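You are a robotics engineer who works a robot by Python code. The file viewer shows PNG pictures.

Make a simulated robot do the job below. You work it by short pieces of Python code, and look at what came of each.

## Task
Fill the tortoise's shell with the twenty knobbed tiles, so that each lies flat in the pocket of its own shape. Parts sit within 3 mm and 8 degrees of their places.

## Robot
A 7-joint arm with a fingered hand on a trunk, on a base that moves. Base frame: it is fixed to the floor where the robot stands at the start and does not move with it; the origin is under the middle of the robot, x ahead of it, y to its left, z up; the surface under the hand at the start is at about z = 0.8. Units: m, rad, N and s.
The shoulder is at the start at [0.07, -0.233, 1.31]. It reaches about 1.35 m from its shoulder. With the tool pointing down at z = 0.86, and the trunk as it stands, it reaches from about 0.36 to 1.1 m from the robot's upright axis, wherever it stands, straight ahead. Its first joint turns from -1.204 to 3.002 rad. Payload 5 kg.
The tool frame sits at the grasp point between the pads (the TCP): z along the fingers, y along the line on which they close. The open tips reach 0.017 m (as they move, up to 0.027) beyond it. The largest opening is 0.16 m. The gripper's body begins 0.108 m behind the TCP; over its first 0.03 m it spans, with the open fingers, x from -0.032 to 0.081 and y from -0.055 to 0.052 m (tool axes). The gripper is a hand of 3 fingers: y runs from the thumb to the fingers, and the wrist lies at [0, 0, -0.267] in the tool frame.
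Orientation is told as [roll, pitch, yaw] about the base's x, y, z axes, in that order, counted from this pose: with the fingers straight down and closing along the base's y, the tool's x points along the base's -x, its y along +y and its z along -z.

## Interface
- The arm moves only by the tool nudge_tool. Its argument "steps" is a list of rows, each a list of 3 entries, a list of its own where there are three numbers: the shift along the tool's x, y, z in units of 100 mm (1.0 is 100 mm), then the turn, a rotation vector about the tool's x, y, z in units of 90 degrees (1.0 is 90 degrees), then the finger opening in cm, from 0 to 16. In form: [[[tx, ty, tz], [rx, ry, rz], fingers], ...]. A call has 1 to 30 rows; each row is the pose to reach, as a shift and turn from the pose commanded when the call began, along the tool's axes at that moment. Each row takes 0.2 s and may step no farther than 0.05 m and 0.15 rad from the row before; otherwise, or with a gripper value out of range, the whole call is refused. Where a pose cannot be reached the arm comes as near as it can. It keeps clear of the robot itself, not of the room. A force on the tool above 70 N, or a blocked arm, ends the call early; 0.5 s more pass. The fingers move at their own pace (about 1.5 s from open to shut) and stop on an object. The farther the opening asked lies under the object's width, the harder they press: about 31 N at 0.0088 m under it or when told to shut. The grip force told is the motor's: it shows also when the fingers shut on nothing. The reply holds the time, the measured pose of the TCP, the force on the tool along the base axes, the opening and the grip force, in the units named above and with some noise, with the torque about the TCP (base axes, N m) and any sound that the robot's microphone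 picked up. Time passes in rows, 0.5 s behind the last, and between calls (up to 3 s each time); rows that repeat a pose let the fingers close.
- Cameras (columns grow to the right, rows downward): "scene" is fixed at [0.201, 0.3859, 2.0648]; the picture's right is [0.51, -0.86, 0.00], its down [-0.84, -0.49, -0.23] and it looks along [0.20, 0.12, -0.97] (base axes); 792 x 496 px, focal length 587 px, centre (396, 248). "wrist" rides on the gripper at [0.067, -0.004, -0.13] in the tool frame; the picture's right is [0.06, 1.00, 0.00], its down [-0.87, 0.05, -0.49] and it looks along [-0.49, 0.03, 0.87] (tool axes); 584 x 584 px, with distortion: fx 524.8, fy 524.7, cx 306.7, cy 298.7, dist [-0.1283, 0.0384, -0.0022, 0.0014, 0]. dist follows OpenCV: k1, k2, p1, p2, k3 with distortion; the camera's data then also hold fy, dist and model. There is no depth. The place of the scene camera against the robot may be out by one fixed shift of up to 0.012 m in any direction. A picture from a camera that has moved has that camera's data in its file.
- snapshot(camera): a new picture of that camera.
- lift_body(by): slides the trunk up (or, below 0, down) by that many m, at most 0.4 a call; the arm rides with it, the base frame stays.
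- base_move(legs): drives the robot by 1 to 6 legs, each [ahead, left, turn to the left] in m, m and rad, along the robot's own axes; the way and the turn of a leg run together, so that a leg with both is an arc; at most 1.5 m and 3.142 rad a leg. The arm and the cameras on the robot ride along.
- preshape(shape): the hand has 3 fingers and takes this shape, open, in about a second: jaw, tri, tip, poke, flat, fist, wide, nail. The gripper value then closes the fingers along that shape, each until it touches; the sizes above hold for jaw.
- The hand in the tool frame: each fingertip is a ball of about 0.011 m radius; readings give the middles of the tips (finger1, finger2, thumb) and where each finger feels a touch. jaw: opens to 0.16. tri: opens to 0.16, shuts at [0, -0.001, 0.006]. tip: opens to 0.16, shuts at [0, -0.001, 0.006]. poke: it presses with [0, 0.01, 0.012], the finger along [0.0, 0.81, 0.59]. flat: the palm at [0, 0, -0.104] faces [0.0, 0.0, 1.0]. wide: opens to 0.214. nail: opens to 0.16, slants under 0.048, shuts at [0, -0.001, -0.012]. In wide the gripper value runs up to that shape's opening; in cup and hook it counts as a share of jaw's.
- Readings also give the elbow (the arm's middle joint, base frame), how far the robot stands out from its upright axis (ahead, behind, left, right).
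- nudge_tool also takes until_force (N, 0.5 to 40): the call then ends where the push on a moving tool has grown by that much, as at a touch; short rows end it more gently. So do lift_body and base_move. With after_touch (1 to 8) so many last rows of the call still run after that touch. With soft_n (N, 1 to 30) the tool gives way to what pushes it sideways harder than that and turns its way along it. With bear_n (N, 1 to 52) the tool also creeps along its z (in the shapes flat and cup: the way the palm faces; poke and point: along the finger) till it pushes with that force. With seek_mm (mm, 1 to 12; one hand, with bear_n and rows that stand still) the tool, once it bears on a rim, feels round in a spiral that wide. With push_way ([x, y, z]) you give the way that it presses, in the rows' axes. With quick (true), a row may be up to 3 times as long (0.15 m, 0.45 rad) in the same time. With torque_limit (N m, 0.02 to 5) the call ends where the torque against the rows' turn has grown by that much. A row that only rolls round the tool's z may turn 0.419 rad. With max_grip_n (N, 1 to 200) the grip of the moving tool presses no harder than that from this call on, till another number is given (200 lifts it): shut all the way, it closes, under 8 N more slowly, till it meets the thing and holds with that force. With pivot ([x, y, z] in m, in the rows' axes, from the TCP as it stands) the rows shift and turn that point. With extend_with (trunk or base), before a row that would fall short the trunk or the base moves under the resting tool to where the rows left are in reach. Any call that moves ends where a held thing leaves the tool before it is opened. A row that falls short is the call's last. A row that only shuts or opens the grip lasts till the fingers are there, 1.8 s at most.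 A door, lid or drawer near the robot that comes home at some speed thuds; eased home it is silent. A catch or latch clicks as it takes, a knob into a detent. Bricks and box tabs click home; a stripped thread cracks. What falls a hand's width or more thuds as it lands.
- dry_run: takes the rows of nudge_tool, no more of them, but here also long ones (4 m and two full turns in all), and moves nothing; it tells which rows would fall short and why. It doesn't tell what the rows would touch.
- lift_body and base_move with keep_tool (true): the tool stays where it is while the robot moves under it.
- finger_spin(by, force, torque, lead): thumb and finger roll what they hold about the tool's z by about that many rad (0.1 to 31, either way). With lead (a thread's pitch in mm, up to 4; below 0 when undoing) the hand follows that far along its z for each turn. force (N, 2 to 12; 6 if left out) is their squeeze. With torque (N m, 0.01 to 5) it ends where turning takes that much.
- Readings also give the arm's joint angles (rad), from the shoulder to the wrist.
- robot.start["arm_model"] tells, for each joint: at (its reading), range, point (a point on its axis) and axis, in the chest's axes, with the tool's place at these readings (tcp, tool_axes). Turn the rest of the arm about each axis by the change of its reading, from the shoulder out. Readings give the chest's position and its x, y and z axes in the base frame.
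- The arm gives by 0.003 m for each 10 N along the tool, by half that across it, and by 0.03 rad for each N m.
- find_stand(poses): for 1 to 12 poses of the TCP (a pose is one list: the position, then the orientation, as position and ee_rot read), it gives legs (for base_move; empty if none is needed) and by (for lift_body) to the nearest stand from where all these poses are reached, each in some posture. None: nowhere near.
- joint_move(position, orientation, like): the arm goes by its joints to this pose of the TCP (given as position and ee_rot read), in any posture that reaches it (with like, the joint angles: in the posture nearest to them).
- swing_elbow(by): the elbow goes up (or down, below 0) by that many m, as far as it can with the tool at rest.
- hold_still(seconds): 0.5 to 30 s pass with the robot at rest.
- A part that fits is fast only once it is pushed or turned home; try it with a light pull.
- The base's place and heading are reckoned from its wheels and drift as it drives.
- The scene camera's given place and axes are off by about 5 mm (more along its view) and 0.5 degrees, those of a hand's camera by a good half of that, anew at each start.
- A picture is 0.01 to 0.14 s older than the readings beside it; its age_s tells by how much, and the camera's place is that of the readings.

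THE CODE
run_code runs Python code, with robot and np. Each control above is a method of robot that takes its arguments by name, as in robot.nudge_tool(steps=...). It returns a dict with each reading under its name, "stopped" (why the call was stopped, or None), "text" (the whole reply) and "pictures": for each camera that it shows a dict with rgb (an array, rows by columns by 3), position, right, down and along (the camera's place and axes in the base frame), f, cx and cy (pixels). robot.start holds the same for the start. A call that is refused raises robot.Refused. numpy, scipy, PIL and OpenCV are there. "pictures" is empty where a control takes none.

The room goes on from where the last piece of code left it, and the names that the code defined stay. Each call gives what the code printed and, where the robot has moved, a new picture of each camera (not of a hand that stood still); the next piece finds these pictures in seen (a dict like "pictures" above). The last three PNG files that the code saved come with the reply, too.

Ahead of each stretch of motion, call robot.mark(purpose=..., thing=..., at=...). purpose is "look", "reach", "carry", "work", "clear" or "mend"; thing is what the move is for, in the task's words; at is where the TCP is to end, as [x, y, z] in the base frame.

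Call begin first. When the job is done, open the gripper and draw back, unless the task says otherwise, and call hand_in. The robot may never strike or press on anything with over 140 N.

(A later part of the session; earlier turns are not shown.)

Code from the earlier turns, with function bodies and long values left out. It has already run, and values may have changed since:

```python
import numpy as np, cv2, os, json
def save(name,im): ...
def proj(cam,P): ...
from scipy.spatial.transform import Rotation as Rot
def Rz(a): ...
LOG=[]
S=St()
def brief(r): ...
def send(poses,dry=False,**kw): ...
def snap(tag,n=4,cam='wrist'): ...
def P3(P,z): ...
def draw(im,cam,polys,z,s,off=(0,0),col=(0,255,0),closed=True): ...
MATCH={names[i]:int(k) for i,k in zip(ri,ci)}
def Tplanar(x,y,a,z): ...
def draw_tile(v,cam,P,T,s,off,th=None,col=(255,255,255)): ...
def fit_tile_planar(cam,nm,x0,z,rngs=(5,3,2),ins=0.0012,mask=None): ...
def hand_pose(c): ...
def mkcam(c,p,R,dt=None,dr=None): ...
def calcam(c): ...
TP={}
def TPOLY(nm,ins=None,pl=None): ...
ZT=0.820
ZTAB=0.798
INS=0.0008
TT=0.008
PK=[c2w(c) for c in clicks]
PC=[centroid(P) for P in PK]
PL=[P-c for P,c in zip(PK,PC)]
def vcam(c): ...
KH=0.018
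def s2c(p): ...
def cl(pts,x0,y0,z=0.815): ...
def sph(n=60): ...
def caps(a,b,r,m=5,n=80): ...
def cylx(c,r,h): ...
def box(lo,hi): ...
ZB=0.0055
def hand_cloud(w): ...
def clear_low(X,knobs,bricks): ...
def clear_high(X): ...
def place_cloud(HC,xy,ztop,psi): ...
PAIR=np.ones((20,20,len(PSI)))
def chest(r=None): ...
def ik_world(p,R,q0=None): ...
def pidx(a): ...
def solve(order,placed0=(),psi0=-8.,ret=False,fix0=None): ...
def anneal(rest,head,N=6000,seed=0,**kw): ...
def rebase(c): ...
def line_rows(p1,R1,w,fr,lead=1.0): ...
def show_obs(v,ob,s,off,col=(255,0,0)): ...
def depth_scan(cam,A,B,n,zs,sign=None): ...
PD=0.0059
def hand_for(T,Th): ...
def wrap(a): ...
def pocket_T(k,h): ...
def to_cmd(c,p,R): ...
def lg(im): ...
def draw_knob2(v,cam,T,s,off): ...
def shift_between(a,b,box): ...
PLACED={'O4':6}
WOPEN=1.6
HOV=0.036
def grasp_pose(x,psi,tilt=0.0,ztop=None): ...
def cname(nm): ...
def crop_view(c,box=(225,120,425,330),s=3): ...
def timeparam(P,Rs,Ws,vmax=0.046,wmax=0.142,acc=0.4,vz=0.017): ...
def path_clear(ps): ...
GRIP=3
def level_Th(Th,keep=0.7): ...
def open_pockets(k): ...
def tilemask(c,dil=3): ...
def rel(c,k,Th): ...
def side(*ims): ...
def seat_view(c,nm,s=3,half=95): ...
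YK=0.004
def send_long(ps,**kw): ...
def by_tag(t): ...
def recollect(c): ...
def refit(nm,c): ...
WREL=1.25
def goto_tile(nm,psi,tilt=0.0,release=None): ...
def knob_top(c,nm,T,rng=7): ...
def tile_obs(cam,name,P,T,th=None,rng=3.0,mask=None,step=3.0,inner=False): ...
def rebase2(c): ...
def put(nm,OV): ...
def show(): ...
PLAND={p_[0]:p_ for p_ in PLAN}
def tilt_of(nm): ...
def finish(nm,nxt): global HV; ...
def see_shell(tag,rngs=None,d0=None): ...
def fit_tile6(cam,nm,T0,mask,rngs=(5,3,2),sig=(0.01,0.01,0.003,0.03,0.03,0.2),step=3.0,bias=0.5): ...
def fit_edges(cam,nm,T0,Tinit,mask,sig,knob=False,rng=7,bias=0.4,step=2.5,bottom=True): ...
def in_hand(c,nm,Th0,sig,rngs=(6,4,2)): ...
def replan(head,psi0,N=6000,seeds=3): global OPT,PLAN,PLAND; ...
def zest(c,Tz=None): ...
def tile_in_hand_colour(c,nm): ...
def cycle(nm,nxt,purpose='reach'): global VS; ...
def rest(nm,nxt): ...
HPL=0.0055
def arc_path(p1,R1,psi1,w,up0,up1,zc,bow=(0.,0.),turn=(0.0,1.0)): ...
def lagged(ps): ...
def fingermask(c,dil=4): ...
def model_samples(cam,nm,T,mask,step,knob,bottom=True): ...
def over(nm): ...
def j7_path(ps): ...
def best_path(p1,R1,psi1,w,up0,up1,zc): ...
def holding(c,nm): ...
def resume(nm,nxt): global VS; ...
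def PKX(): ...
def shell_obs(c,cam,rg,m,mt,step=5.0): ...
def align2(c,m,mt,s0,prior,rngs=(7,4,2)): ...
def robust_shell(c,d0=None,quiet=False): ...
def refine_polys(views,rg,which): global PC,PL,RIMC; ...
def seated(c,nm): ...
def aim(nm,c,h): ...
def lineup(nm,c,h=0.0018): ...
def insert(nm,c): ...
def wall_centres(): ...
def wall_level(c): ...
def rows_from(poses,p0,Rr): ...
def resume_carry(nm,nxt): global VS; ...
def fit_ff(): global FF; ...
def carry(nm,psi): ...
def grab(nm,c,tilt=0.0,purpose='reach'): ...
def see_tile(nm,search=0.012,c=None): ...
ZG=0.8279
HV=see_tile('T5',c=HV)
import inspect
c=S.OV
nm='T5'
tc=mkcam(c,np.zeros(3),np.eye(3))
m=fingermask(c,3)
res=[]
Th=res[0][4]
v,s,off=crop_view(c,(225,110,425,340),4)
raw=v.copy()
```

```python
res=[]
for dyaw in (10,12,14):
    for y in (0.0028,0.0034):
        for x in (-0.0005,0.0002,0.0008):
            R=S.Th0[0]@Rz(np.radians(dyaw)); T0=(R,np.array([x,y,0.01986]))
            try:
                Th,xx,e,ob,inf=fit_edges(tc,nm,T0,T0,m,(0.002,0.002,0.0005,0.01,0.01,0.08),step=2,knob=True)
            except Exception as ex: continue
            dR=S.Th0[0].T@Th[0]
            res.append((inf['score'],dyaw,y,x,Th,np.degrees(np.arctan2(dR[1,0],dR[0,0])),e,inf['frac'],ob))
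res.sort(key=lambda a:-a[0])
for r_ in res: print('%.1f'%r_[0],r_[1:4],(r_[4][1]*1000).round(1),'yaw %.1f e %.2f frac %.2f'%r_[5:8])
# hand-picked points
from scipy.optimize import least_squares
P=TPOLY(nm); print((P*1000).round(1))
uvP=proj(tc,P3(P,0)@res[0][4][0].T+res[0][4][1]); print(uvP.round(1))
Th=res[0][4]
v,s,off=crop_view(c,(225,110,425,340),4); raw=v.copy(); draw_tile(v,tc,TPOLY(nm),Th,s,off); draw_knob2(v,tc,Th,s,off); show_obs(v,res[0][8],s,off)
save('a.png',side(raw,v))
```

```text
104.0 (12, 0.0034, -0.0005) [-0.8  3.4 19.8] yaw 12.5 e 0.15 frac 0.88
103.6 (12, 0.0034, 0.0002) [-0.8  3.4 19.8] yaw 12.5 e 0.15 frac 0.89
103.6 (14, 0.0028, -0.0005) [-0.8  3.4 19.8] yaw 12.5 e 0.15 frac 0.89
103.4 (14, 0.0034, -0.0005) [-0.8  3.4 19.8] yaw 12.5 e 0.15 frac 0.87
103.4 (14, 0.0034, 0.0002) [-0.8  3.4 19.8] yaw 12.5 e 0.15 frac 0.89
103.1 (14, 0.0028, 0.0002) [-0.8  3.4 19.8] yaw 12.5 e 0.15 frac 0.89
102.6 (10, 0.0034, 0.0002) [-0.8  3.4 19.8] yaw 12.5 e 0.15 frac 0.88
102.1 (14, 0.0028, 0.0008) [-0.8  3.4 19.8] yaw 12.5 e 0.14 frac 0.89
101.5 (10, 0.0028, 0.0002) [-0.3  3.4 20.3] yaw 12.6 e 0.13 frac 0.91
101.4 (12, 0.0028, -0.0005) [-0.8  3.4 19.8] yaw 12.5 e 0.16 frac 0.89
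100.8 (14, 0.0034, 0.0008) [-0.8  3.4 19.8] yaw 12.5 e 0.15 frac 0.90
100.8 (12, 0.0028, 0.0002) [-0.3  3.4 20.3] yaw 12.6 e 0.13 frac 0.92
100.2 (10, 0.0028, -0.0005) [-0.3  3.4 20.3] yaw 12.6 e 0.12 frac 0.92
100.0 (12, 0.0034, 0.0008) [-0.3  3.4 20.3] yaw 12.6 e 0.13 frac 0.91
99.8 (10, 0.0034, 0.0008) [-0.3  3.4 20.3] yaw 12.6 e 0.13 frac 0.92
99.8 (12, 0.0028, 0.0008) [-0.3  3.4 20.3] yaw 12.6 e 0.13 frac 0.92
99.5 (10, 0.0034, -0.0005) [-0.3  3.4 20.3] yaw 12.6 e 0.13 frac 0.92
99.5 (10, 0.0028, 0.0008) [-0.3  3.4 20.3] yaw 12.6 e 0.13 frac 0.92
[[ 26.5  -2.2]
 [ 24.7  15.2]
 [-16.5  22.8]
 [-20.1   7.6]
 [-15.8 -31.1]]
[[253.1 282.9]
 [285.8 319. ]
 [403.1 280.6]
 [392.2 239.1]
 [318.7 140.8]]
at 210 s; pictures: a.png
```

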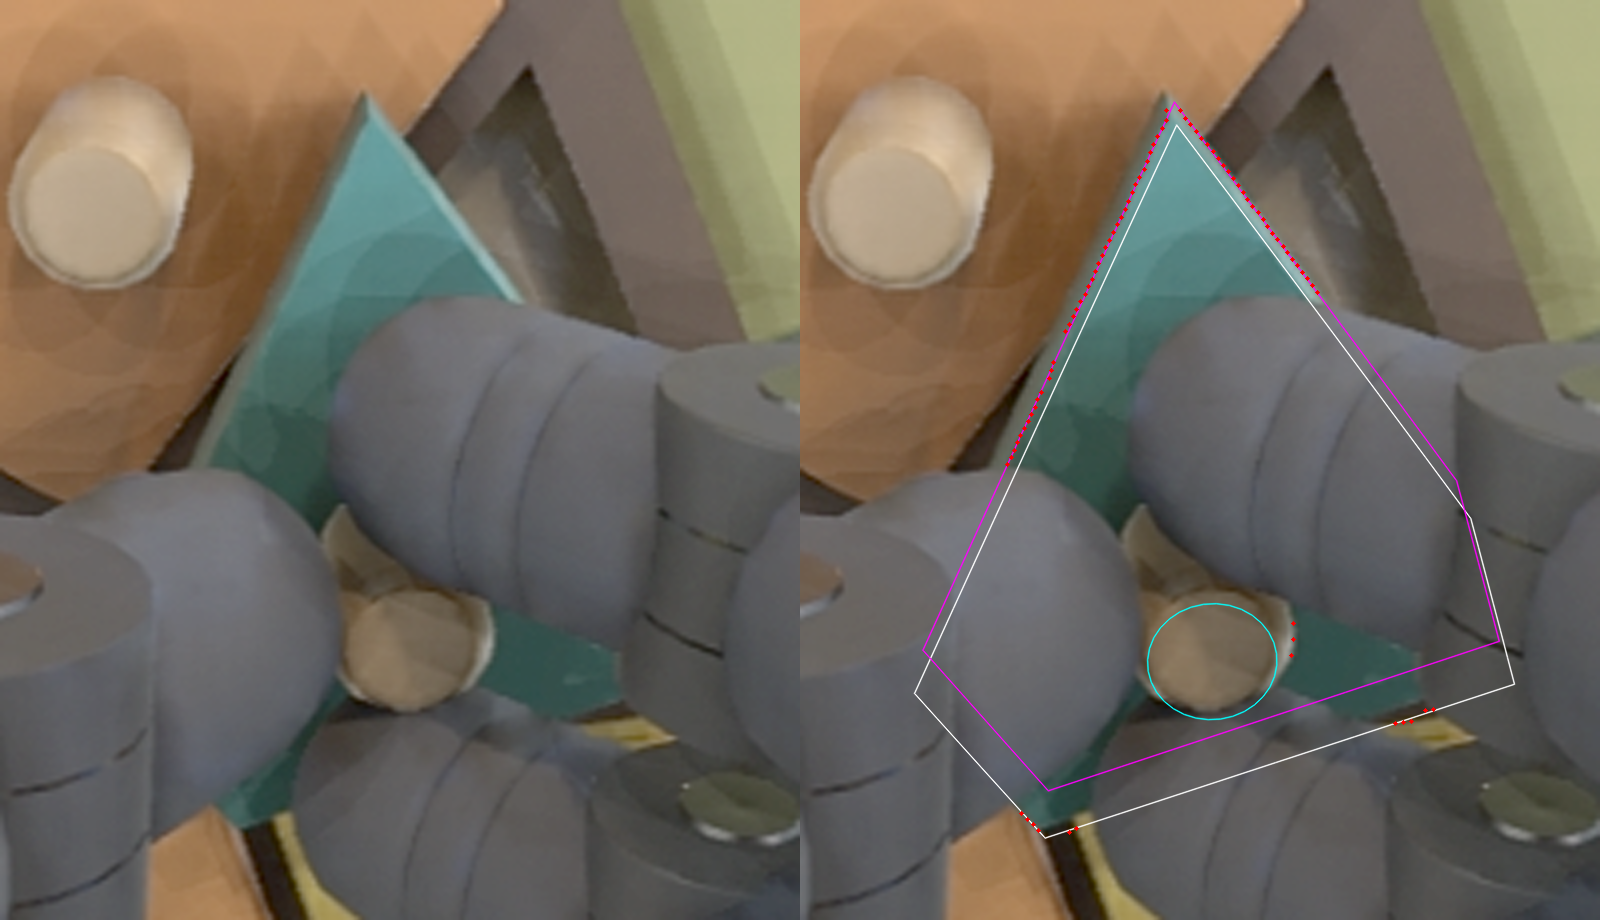

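```python
def px4(a): return (np.array(a,float)+0.5)/4-0.5+np.array([225,110])
def mkT(x): return (S.Th0[0]@Rz(x[2]),np.array([x[0],x[1],x[3]]))
def ld(T,i,z,pt):
    A=proj(tc,P3(P[[i,(i+1)%5]],z)@T[0].T+T[1]); d=A[1]-A[0]; d/=np.linalg.norm(d); q=px4(pt)-A[0]; return d[0]*q[1]-d[1]*q[0]
def resid(x):
    T=mkT(x); f=lambda X: proj(tc,(np.array(X)@T[0].T+T[1])[None])[0]
    r=list(f([0,0,KH])-px4((411,650)))*2+list(f(np.r_[P[1],0])-px4((245,829)))+list((f(np.r_[P[4],0])-px4((372,108)))*.5)+list((f(np.r_[P[4],-TT])-px4((365,91)))*.5)
    r+=[ld(T,1,0,(560,718)),ld(T,1,0,(618,702)),ld(T,4,-TT,(193,462)),ld(T,4,-TT,(275,275)),ld(T,4,0,(205,462)),ld(T,3,-TT,(523,302)),ld(T,3,0,(512,302)),(x[3]-0.01986)/0.0004]
    return np.array(r)
o=least_squares(resid,[0,0.003,0.22,0.0199],x_scale=[.001,.001,.02,.001]); print(o.x*[1000,1000,57.3,1000],o.fun.round(1))
Th=mkT(o.x)
Th2,xx,e,ob,inf=fit_edges(tc,nm,Th,Th,m,(0.0003,0.0003,0.0003,0.004,0.004,0.01),step=2,knob=True,rng=2); print(Th2[1]*1000,xx,e,inf)
v,s,off=crop_view(c,(225,110,425,340),4); v2=v.copy(); draw_tile(v,tc,P,Th,s,off); draw_knob2(v,tc,Th,s,off); draw_tile(v2,tc,P,Th2,s,off); draw_knob2(v2,tc,Th2,s,off); show_obs(v2,ob,s,off)
save('a.png',side(v,v2)); print(rel(c,3,Th),rel(c,3,Th2))
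placed=list(PLACED.values())
print([(a,round(float(PAIR[3,placed].min(0)[pidx(a)])*1000,1)) for a in range(-30,31,5)], np.degrees(S.psi))
```

```text
[ 0.32314382  2.93746676 13.28921384 19.75117739] [-0.9 -0.3 -0.9 -0.3 -0.4 -0.1 -1.   0.3 -0.4 -0.4 -0.4  0.5  1.   1.
  0.8 -0.7  0.  -0.3]
[ 0.25185728  2.63799955 19.70998891] [-7.12865394e-05 -2.99467208e-04 -4.11884819e-05 -5.20736704e-05
 -2.69289682e-04  9.90747692e-03] 0.21250160639535426 {'frac': np.float64(0.9042553191489362), 'sd': array([1.32538460e-04, 8.00786291e-05, 2.69045377e-04, 3.83656681e-03,
       3.90916256e-03, 3.78248864e-03, 1.59308872e-01]), 'score': np.float64(85.52514436673748)}
(array([ 4.29482643, -1.58029116, 10.57321393]), array([ 0.15929904, -0.10483346, 13.61381404])) (array([ 4.59920766, -1.62640615, 10.61425465]), array([ 0.1730135 , -0.11202505, 13.04614886]))
[(-30, -1.2), (-25, -0.2), (-20, 1.3), (-15, 2.6), (-10, 3.5), (-5, 4.3), (0, 6.6), (5, 9.0), (10, 11.5), (15, 13.9), (20, 16.3), (25, 18.4), (30, 18.1)] 4.370450590875796
at 210 s; pictures: a.png
```

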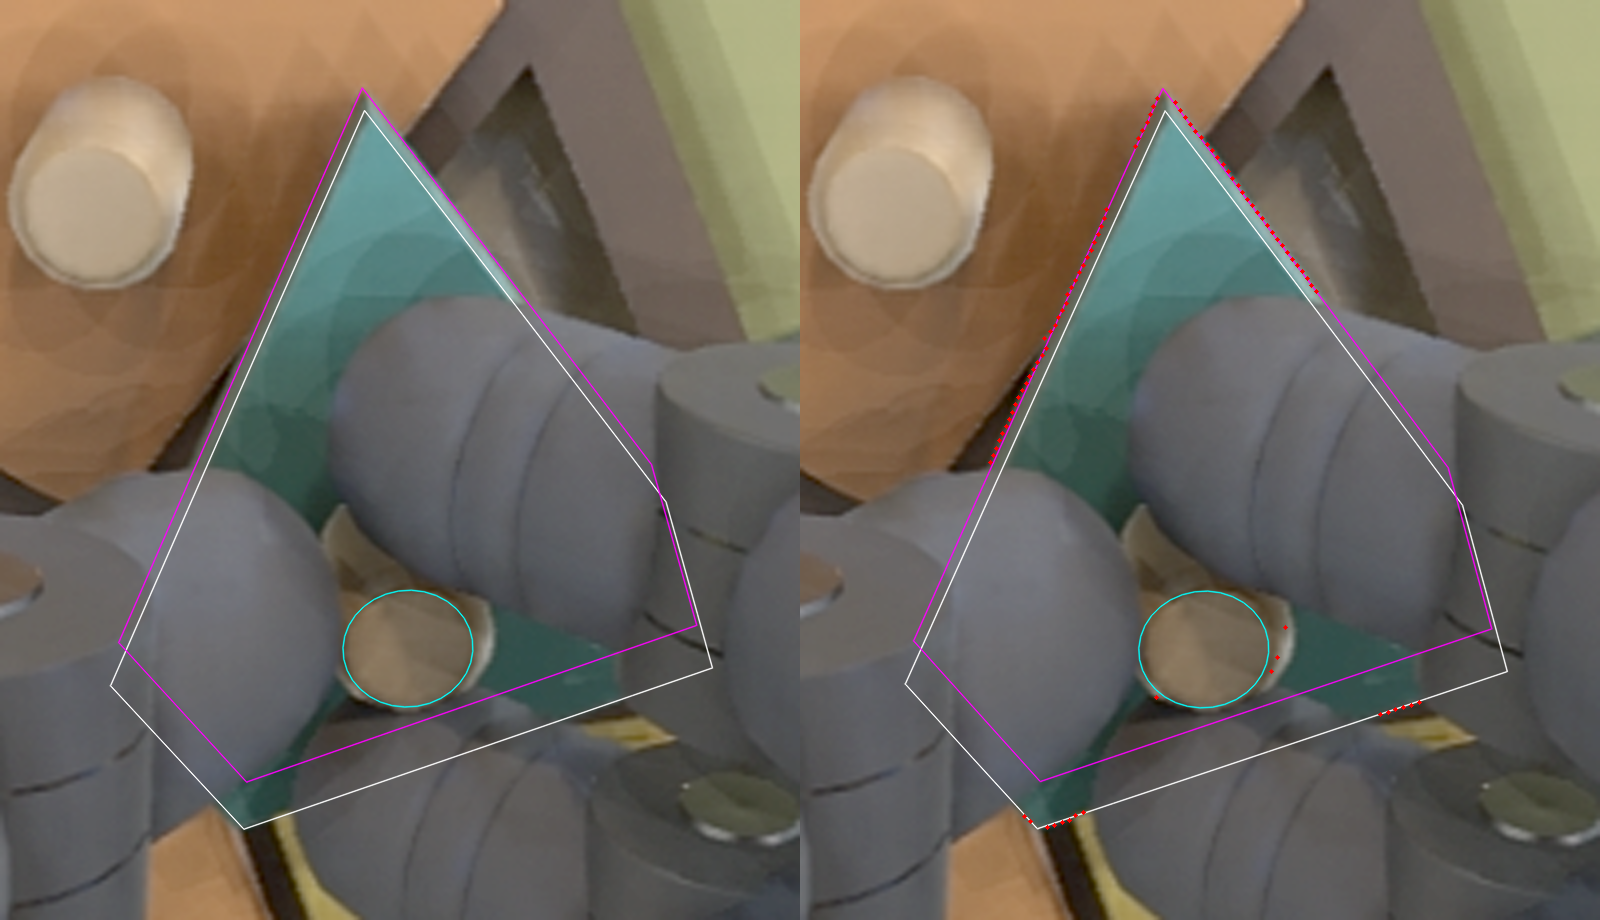

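```python
Thm=(Rot.from_matrix(np.stack([Th[0],Th2[0]])).mean().as_matrix(),0.5*(Th[1]+Th2[1]))
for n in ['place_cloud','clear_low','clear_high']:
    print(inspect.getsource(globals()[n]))
print([(j,round(float(PAIR[3,j][pidx(-9)])*1000,1)) for j in placed])
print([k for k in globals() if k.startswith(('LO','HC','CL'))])
import linecache
src=[ (k,''.join(v[2])) for k,v in linecache.cache.items() if len(v)==4 and 'PAIR[' in ''.join(v[2]) and 'PAIR=' in ''.join(v[2])]
for k,s_ in src[-1:]: print(k,s_[:5000])
```

```text
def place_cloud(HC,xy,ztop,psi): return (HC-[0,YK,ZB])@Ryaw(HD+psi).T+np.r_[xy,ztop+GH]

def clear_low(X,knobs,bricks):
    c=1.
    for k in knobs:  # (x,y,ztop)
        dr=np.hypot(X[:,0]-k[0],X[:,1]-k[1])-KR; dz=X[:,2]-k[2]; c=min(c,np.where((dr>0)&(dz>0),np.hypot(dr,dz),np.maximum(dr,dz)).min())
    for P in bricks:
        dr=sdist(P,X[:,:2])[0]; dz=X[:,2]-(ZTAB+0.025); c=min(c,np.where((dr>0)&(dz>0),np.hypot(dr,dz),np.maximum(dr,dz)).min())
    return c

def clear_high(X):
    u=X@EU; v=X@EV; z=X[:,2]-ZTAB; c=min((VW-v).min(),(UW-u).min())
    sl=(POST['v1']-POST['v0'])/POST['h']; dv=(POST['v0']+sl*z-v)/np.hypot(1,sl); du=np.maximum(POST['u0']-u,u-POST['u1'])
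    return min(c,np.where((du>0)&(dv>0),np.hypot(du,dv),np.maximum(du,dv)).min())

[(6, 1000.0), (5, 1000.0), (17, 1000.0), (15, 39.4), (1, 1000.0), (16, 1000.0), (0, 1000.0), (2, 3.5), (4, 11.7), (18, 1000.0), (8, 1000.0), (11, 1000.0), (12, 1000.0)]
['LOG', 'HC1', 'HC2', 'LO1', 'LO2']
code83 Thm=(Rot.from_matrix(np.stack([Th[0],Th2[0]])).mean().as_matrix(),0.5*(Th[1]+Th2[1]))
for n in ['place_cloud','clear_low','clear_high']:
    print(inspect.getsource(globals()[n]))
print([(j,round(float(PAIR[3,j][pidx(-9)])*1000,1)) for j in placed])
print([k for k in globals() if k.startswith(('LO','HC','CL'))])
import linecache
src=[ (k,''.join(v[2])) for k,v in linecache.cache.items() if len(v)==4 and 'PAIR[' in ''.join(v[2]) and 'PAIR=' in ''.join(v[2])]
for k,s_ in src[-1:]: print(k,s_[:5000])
at 210 s; pictures: none, as the robot has not moved
```

```python
import re
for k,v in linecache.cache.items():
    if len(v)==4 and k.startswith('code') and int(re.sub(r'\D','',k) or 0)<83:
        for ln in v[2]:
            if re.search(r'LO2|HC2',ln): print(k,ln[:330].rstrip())
def true_clear(k,Th,w,shift=0.0):
    p,R=hand_for(pocket_T(k,-PD),Th); H=hand_cloud(w); H=H[H[:,2]>-0.06]; X=(H+[0,shift,0])@R.T+p
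    return {j:round(clear_low(X,[(PC[j][0],PC[j][1],ZT-PD+TT+KH)],[])*1000,1) for j in PLACED.values() if j!=k and np.linalg.norm(PC[j]-PC[k])<0.08}
for w in (0.0,0.0125,0.016): print(w,true_clear(3,Thm,w))
```

```text
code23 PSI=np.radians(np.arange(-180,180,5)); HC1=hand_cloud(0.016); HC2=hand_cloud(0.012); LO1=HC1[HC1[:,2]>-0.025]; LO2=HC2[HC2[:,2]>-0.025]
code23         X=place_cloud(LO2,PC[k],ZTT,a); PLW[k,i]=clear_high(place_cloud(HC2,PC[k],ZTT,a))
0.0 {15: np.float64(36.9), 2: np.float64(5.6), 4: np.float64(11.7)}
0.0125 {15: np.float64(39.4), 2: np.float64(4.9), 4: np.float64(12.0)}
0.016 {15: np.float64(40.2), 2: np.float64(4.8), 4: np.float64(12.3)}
at 210 s; pictures: none, as the robot has not moved
```

```python
S.Th=Thm; VS=[]
p1,R1=aim('T5',S.OV,0.0030); print((p1-S.pc)*1000, np.degrees(Rot.from_matrix(R1@S.Rc.T).as_rotvec()))
robot.mark(purpose='carry',thing=cname('T5'),at=[float(a) for a in p1-[0,0,0.003+PD]])
r=send(line_rows(p1,R1,0.0,[0.3,0.7,1.0],1.15)); print(r['wrist_force'],r['stopped'],r['fingertips'],r.get('touch'))
S.psi+=Rot.from_matrix(R1@S.goal[1].T).as_rotvec()[2]; print(np.degrees(S.psi))
S.OV=over('T5'); print(S.OV['ok'])
c=S.OV; tc=mkcam(c,np.zeros(3),np.eye(3))
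v,s,off=crop_view(c,(225,110,425,340),4); raw=v.copy(); draw_tile(v,tc,P,S.Th,s,off); draw_knob2(v,tc,S.Th,s,off); draw(v,vcam(c),PK,ZT,s,off)
save('a.png',side(raw,v))
```

```text
[-4.70441336  0.97623344 -1.69378297] [ 1.29294640e-15 -1.54241547e-15 -1.33299815e+01]
[0.1, -0.8, -0.8] None [[0.0158, 0.0068, 0.0059], [-0.0147, 0.0073, 0.0064], [0.0002, -0.0123, 0.0039]] [[0.0059, 0.0052, 0.0054], [-0.0062, 0.0047, 0.0048], [0.0008, -0.0025, 0.0058]]
-8.64171607659467
   shell fit [-0.5  1.   0.   0.1 -0.7  1.1] n 259 px 0.13 sd [0.08 0.12 0.2 ]
   in hand mm [ 0.4  2.6 19.8] change [ 0.1 -0.2 -0.1] deg [ 0.3 -0.2  0.5] fit 0.11 frac 0.94 [ 1 12  0 29 46] sd [0.21 0.11] 0.3
   tile vs pocket mm [0.3 0.1 8.8] deg [ 0.  -0.2 -0.7]
True
at 211 s; pictures: scene, wrist, a.png
```

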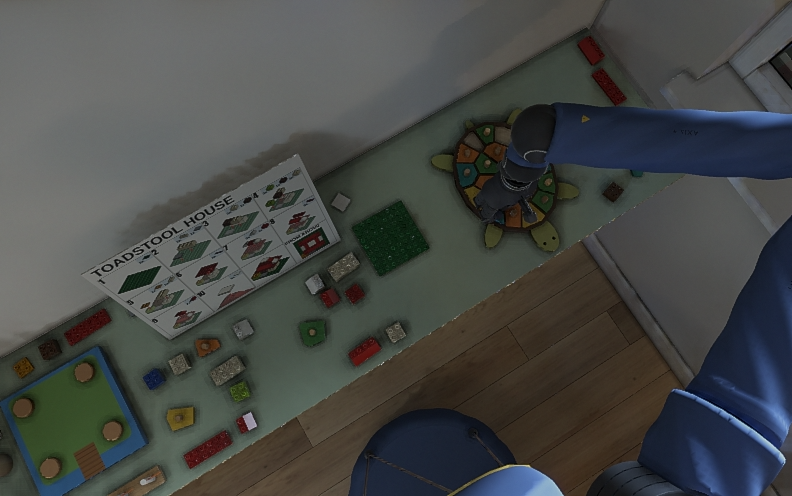

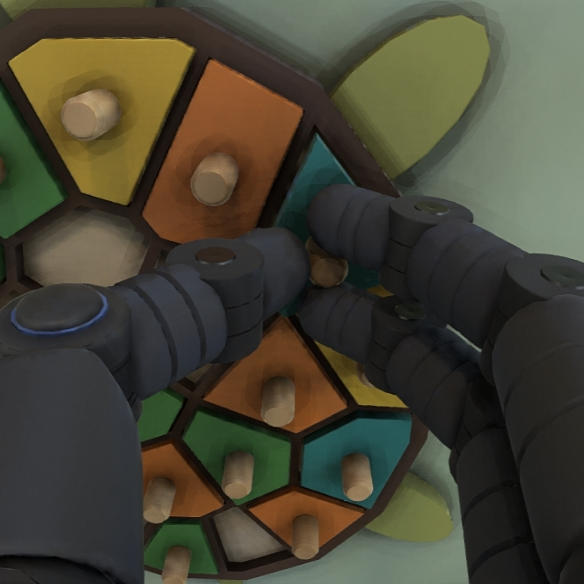

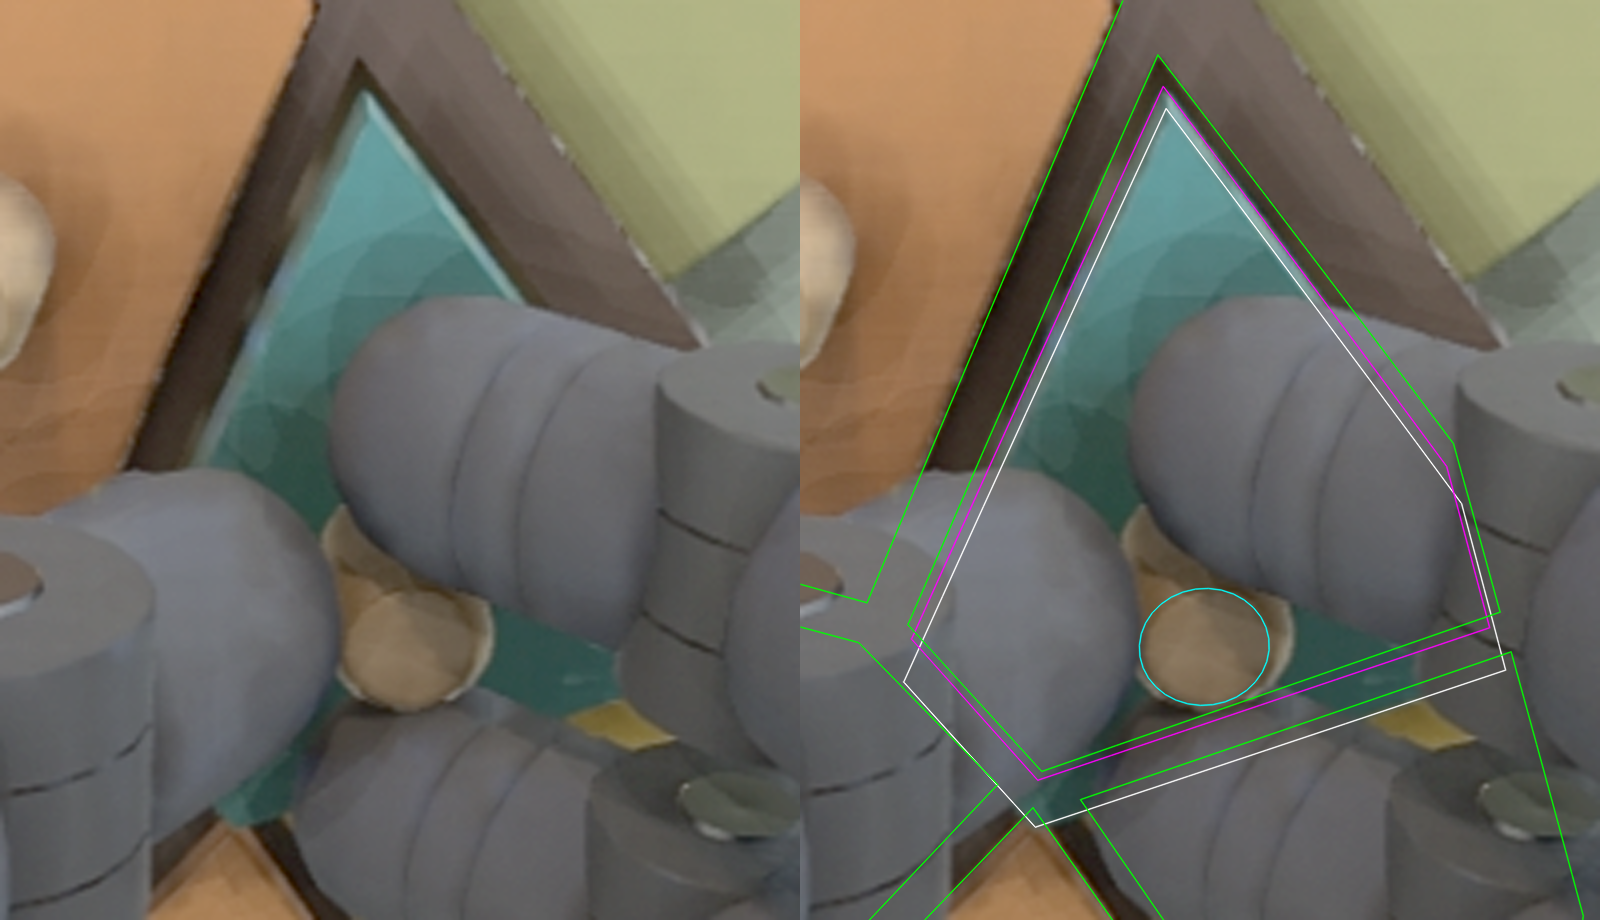

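```python
ZG=0.8282
resume('T5','T3')
```

```text
last move mm [-0.3 -0.1 -9.3]
t 211.9 pos [0.629  0.3942 0.8405] (u 0.3845 v 0.6349) rot [0.003, 0.006, 0.959] F [2.5, 0.3, 2.5] w 0.0005 gf 3.3 stop None
   q [1.796, 1.166, -2.114, 2.094, -1.239, -0.086, 1.012] elbow u,v,z [0.67 0.36 1.35] chest z 1.3122 cmd-meas mm [ 1.9 -0.9 -0.6]
   [[0.0158, 0.0068, 0.0059], [-0.0143, 0.0058, 0.005], [0.0002, -0.0123, 0.0039]] [[0.0062, 0.0046, 0.0066], [-0.0063, 0.004, 0.0057], [-0.0023, -0.0062, 0.0076]]
   shell fit [ 1.  -0.3 -0.4  0.4 -0.7  0.6] n 182 px 0.12 sd [0.1  0.1  0.21]
   tile vs pocket mm [-0.8  0.   0.5] deg [ 0.  -0.2 -0.2] pressed extra 0.5
   path rows 13 bow (0, 0) (0, 1) wall clearance 55 j7 0.21..1.01
   released: F [-1.4, 1.6, 4.0] w 0.0141 [[0.0156, 0.0182, 0.006], [-0.0155, 0.0172, 0.0057], [-0.0007, -0.0182, 0.0042]] [[0.011, 0.0161, 0.0184], [-0.0143, 0.0135, 0.0175], [0.0069, -0.0198, 0.0176]]
   shell fit [ 0.6  0.9  1.   0.7 -0.7  2.2] n 209 px 0.10 sd [0.08 0.11 0.2 ]
   seat T5 knob top off mm (array([-0.5,  0.8]), 53, 0.29) colour 0.91
t 216.5 pos [0.9003 0.1709 0.8649] (u 0.7273 v 0.5575) rot [0.003, -0.002, 0.98] F [0.3, 0.3, -0.2] w 0.0162 gf 0.0 stop None
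   q [1.829, 1.595, -2.0, 1.714, -1.4, -0.037, 0.222] elbow u,v,z [0.73 0.14 1.31] chest z 1.3147 cmd-meas mm [ 1.6 -1.1 -0.3]
   stands out v 0.625
T3 seen; vs map mm/mrad [-1.1  0.  -0.8] dz 0.1 fit px 0.17 frac 0.96 [40 38 12 15] knob [-0.1 -0. ] hand-goal [-1.7  1.9 -1.1]
   ok True
at 216 s; pictures: scene, wrist, a.png
```

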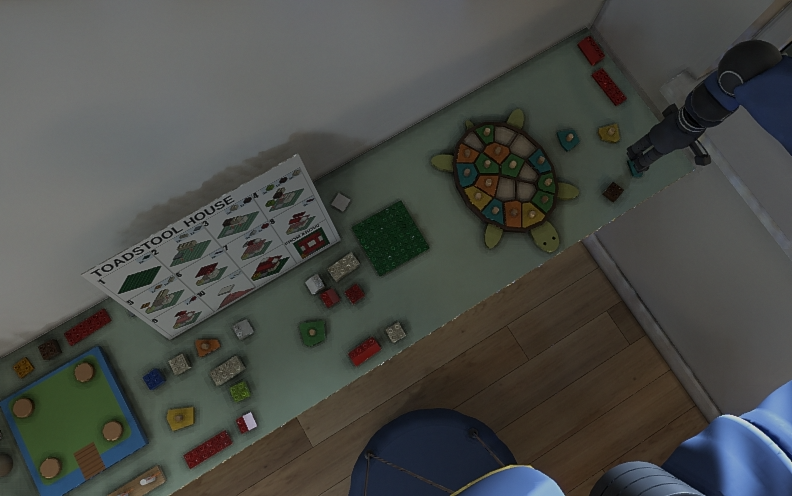

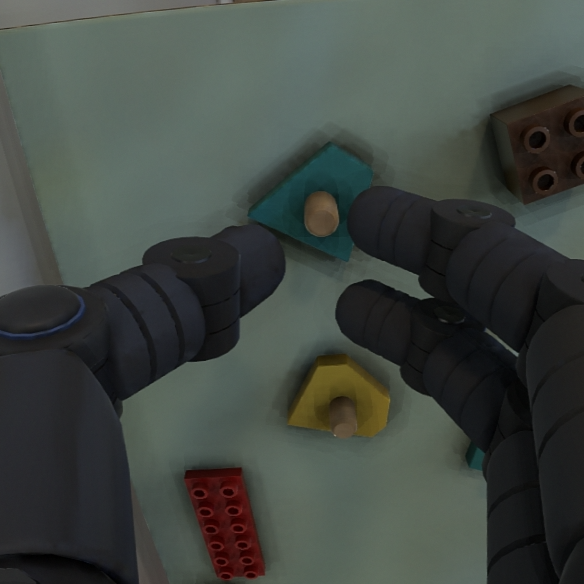

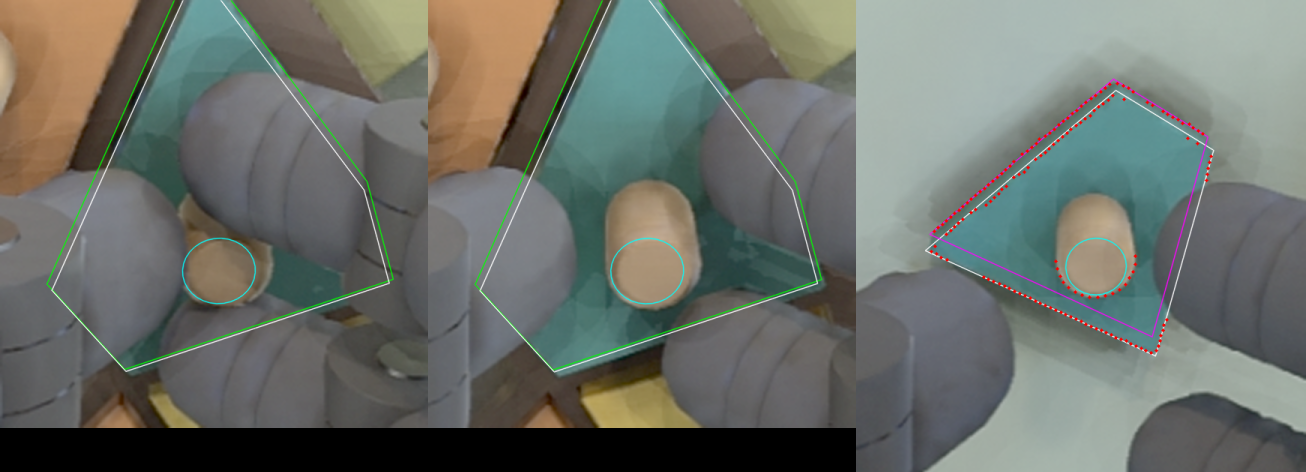

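```python
cycle('T3','G4')
```

```text
down: z 0.8308 (0.8305 0.8312) depth 22.9 knob in hand [0.5 4.9] frac 0.84 F [0.1, -0.2, 0.2] touch [] None
   shut: trim mm [ 0.   0.  -2.9] z 0.8280 F [1.3, -0.3, 3.1] [[0.0154, 0.0085, 0.0068], [-0.0147, 0.0089, 0.0054], [0.0, -0.0108, 0.0054]] [[0.0076, 0.0072, 0.0077], [-0.0063, 0.0083, 0.0054], [-0.0001, -0.0078, 0.0142]]
   in hand mm [ 0.3  4.9 20.6] change [ 0.1 -0.8  0.1] deg [-0.1 -0.1  0.1] fit 0.09 frac 0.98 [45  2  8  9] sd [0.18 0.1 ] 0.3
   path rows 13 bow (0, 0) (0, 1) wall clearance 56 j7 -0.39..0.22
t 222.2 pos [0.7514 0.3811 0.8523] (u 0.4998 v 0.6783) rot [-0.002, -0.002, 2.067] F [0.1, -1.1, -0.4] w 0.0 gf 3.0 stop None
   q [1.759, 1.257, -2.026, 1.881, -1.288, -0.035, -0.377] elbow u,v,z [0.69 0.32 1.34] chest z 1.3139 cmd-meas mm [ 0.8 -0.8  0.3]
   [[0.0156, 0.0067, 0.0054], [-0.0145, 0.0089, 0.0063], [0.0, -0.0081, 0.004]] [[0.0059, 0.007, 0.0055], [-0.0059, 0.0103, 0.0052], [0.0019, 0.0018, 0.0058]] psi 55
   shell fit [ 0.7 -0.2  0.6  1.6  0.1  0.2] n 333 px 0.17 sd [0.1  0.09 0.18]
   in hand mm [-0.1  8.4 20.5] change [-0.2  0.8 -0.1] deg [-0.1 -0.   1.2] fit 0.19 frac 0.94 [22  0  4 25] sd [0.2  0.12] 0.4
   tile vs pocket mm [-1.2  1.2 10.3] deg [-0.   0.  -1.5]
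   correction mm [ 0.9 -0.8 -2.6]
   F [0.9, 0.0, -0.6] None
   shell fit [ 0.1  0.7 -0.8  0.  -0.7  0.4] n 309 px 0.15 sd [0.09 0.09 0.19]
   in hand mm [-0.2  8.4 20.5] change [-0.  -0.  -0.1] deg [-0.1 -0.  -0. ] fit 0.25 frac 0.86 [21  0  4 24] sd [0.2  0.12] 0.4
   tile vs pocket mm [0.2 0.2 6.7] deg [-0.1  0.2  0. ]
   last move mm [-0.2 -0.2 -7.2]
t 224.5 pos [0.754  0.3793 0.8408] (u 0.5029 v 0.6779) rot [0.0, -0.004, 2.093] F [-0.9, -0.1, 1.7] w 0.0 gf 3.0 stop None
   q [1.742, 1.255, -2.028, 1.874, -1.272, -0.042, -0.41] elbow u,v,z [0.69 0.32 1.33] chest z 1.3139 cmd-meas mm [-0.4  0.1  0.6]
   [[0.0156, 0.0067, 0.0054], [-0.0145, 0.0089, 0.0063], [0.0, -0.0081, 0.004]] [[0.0063, 0.0072, 0.0042], [-0.0075, 0.0086, 0.0099], [0.0022, -0.001, 0.0086]]
   shell fit [ 0.2 -0.3 -0.3  1.   0.1  0.4] n 294 px 0.16 sd [0.09 0.09 0.18]
   tile vs pocket mm [-0.  -0.6 -0.2] deg [-0.   0.2  0. ] pressed extra 0.5
   path rows 18 bow (0, 0) (0, 1) wall clearance 100 j7 -0.41..0.39
   released: F [0.4, -0.5, 5.5] w 0.0144 [[0.014, 0.0162, 0.0056], [-0.0148, 0.0176, 0.0054], [0.0003, -0.0183, 0.0038]] [[0.0164, 0.014, 0.018], [-0.0137, 0.0144, 0.0174], [0.0018, -0.0202, 0.018]]
   shell fit [ 0.8 -0.1 -0.5  0.  -0.1 -0.2] n 294 px 0.16 sd [0.09 0.11 0.19]
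   seat T3 knob top off mm (array([-0.2, -0.7]), 52, 0.42) colour 0.30
NOT SEATED?
at 225 s; pictures: scene, wrist, a.png
```

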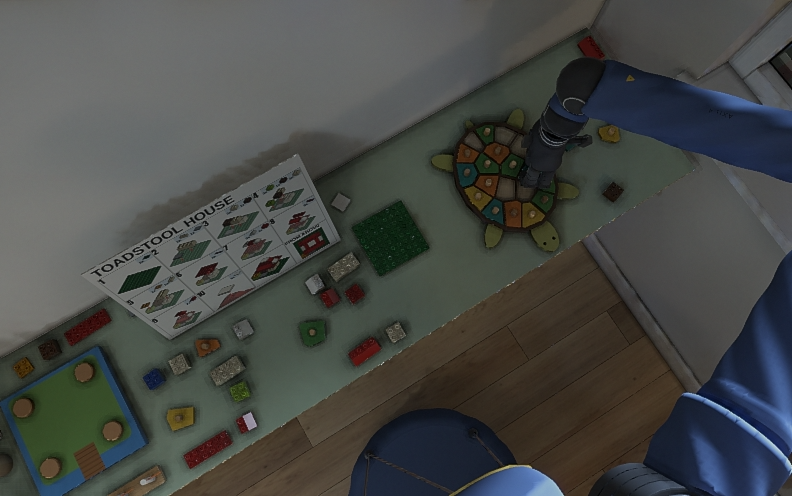

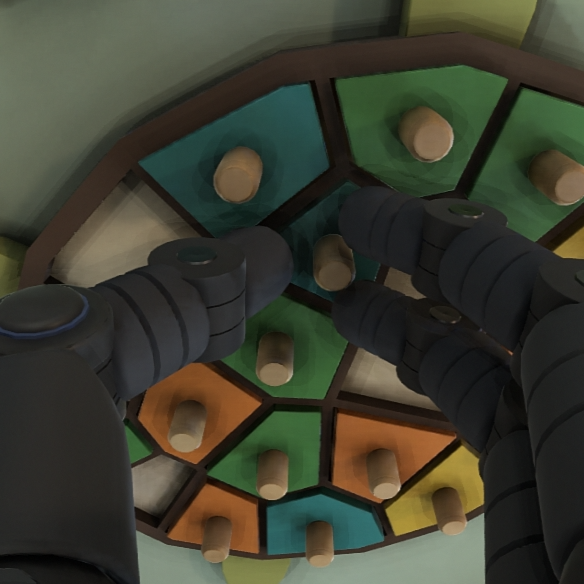

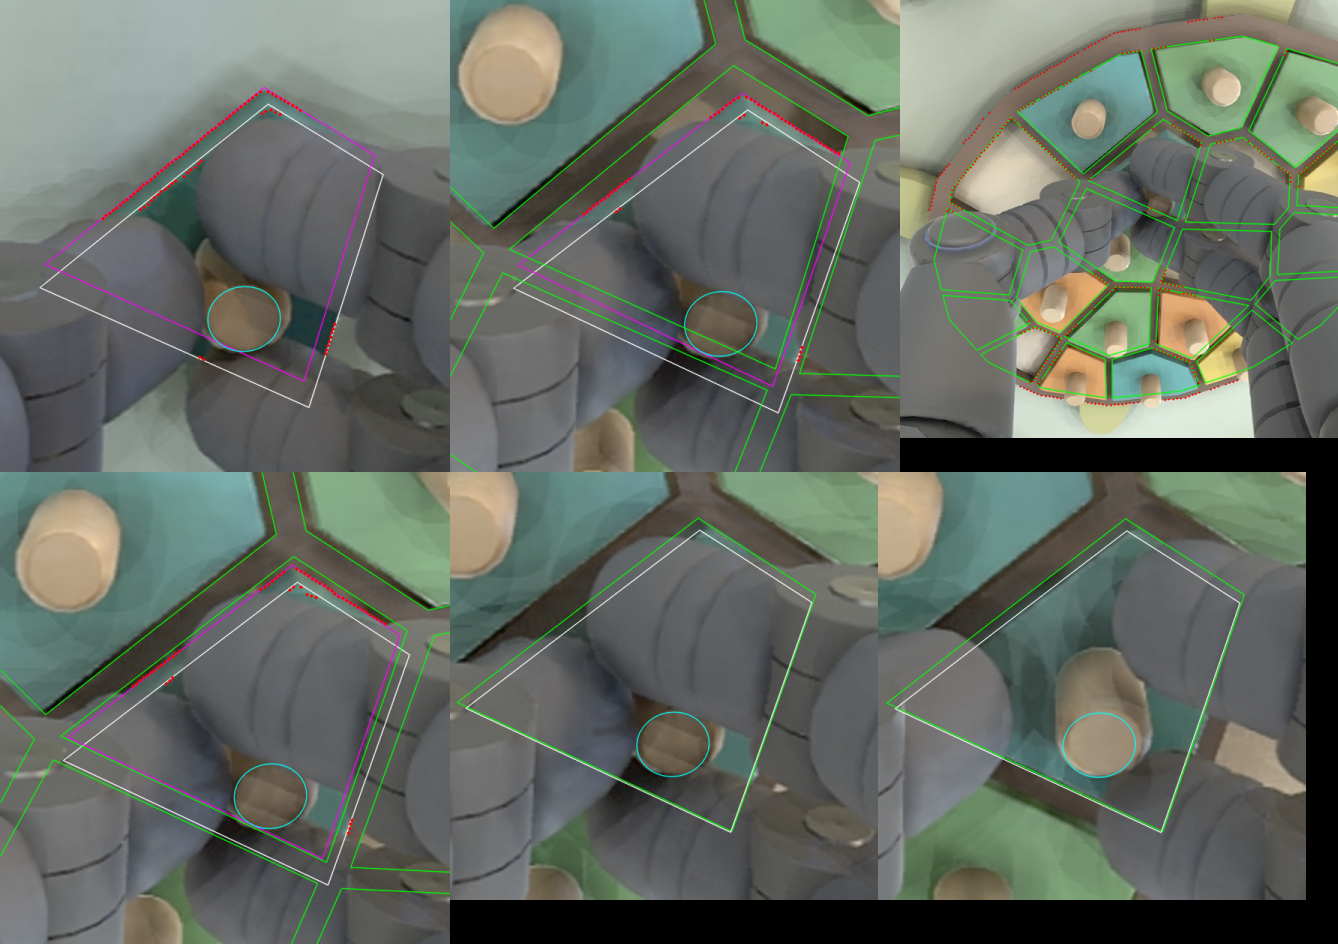

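```python
def leave_to(nm):
    """fingers already opened: rise and go on to the next tile"""
    global HV
    psi=np.radians(PLAND[nm][2]); pg,Rg=grasp_pose(TP[nm],psi,0.0); p1=pg+[0,0,HOV]; z0=S.pc[2]
    ps,psi1=best_path(p1,Rg,psi,WOPEN,0.025,0.003,0.884)
    n=next(i for i,(p,R,w) in enumerate(ps) if p[2]>z0+0.03)+1
    ps=[(p,R,WREL if i<n else w) for i,(p,R,w) in enumerate(ps)]
    robot.mark(purpose='reach',thing=cname(nm),at=[float(a) for a in pg])
    r=send_long(ps); S.psi=psi1; S.goal=(p1,Rg); brief(r)
    HV=see_tile(nm); VS.append(HV['vis'])
VS=[]; leave_to('G4'); show()
```

```text
path rows 18 bow (0, 0) (0, 1) wall clearance 100 j7 -0.41..0.39
t 229.3 pos [0.1951 0.5929 0.8611] (u -0.0924 v 0.6173) rot [-0.003, 0.002, 2.444] F [-0.9, 0.7, -0.9] w 0.0156 gf 0.1 stop None
   q [1.714, 0.272, -1.965, 2.107, -1.201, -0.061, 0.435] elbow u,v,z [0.29 0.67 1.38] chest z 1.3176 cmd-meas mm [1.3 1.5 3.5]
G4 seen; vs map mm/mrad [0.7 0.1 6.1] dz 2.1 fit px 0.29 frac 0.97 [ 0 26  8  7 40 36] knob [-0. -0.] hand-goal [-1.2 -2.2 -4.1]
   ok True
at 229 s; pictures: scene, wrist, a.png
```

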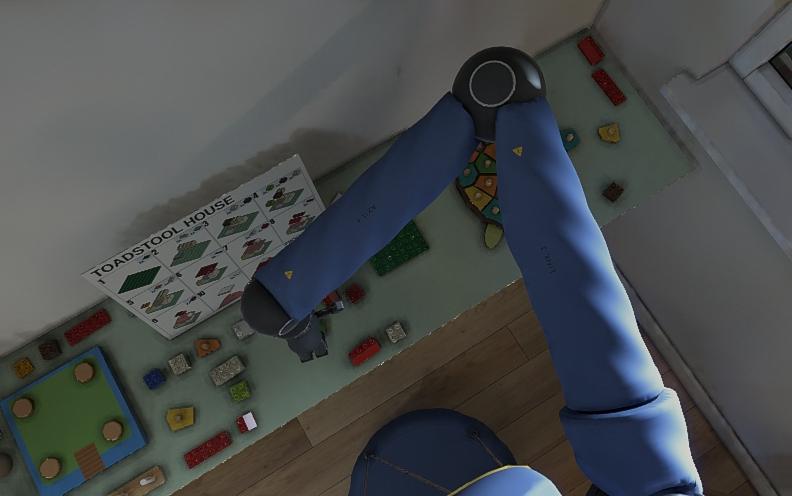

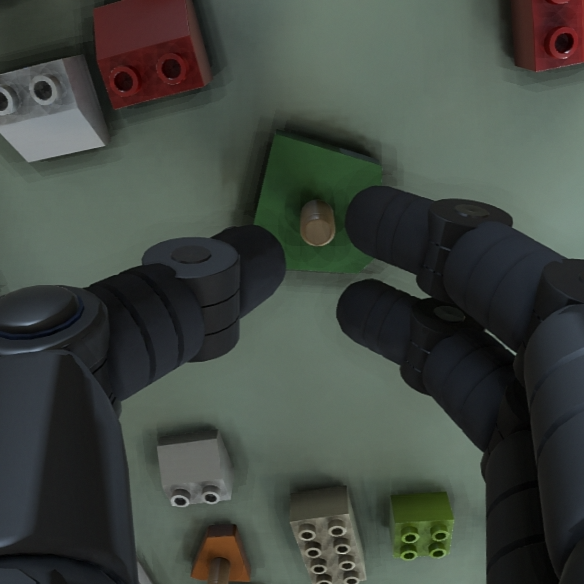

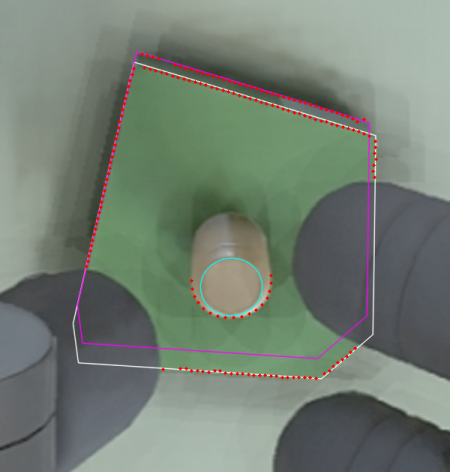

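```python
cycle('G4','T2')
```

```text
down: z 0.8277 (0.8275 0.8282) depth 19.6 knob in hand [0.1 4. ] frac 0.93 F [-0.2, -1.4, 0.2] touch [] None
   shut: trim mm [0. 0. 0.] z 0.8280 F [0.0, -0.8, 0.1] [[0.0156, 0.0075, 0.0063], [-0.0157, 0.0081, 0.0064], [0.0, -0.0112, 0.005]] [[0.0056, 0.0063, 0.0053], [-0.0056, 0.0075, 0.0064], [0.0002, -0.0006, 0.0052]]
   in hand mm [ 0.4  4.7 19.9] change [ 0.4 -0.5 -0.4] deg [ 0.3 -0.6 -0.3] fit 0.22 frac 0.92 [ 0  7  0  2 59 37] sd [0.15 0.09] 0.2
   path rows 20 bow (0, 0) (0, 1) wall clearance 92 j7 0.03..0.44
t 236.9 pos [0.8048 0.4217 0.8561] (u 0.5292 v 0.7386) rot [-0.003, 0.018, 1.535] F [-0.3, 0.1, -0.2] w 0.0 gf 2.6 stop None
   q [1.843, 1.147, -2.161, 1.705, -1.237, 0.059, 0.082] elbow u,v,z [0.67 0.37 1.36] chest z 1.3151 cmd-meas mm [-1.6 -3.3 -4.1]
   [[0.015, 0.006, 0.0058], [-0.0139, 0.0067, 0.0067], [-0.0001, -0.0109, 0.0034]] [[0.0056, 0.0057, 0.0041], [-0.0064, 0.0056, 0.0052], [-0.0007, 0.0001, 0.0044]] psi 24
   shell fit [ 0.7 -0.1 -0.5  1.  -0.5  1.2] n 222 px 0.15 sd [0.09 0.12 0.17]
   in hand mm [ 0.1  5.9 19.9] change [ 0.  -1.7  0. ] deg [ 0.2 -0.   1. ] fit 0.10 frac 0.94 [ 0  0  0  1 61 40] sd [0.15 0.11] 0.2
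   tile vs pocket mm [ 4.1  3.4 14.3] deg [-0.4 -0.5 -0.6]
   correction mm [-3.9 -3.  -6.6]
   F [-0.4, 0.2, -0.2] None
   shell fit [-0.4 -0.1  0.8  0.7 -0.9  1.7] n 225 px 0.12 sd [0.09 0.12 0.15]
   in hand mm [ 0.   6.  19.9] change [-0.1  0.1  0. ] deg [ 0.2  0.1 -0. ] fit 0.15 frac 0.94 [ 0  0  0  1 61 37] sd [0.16 0.11] 0.2
   tile vs pocket mm [-0.4  1.6  7.9] deg [-0.5 -0.3 -0.1]
CHECK the line-up
at 238 s; pictures: scene, wrist, a.png
```

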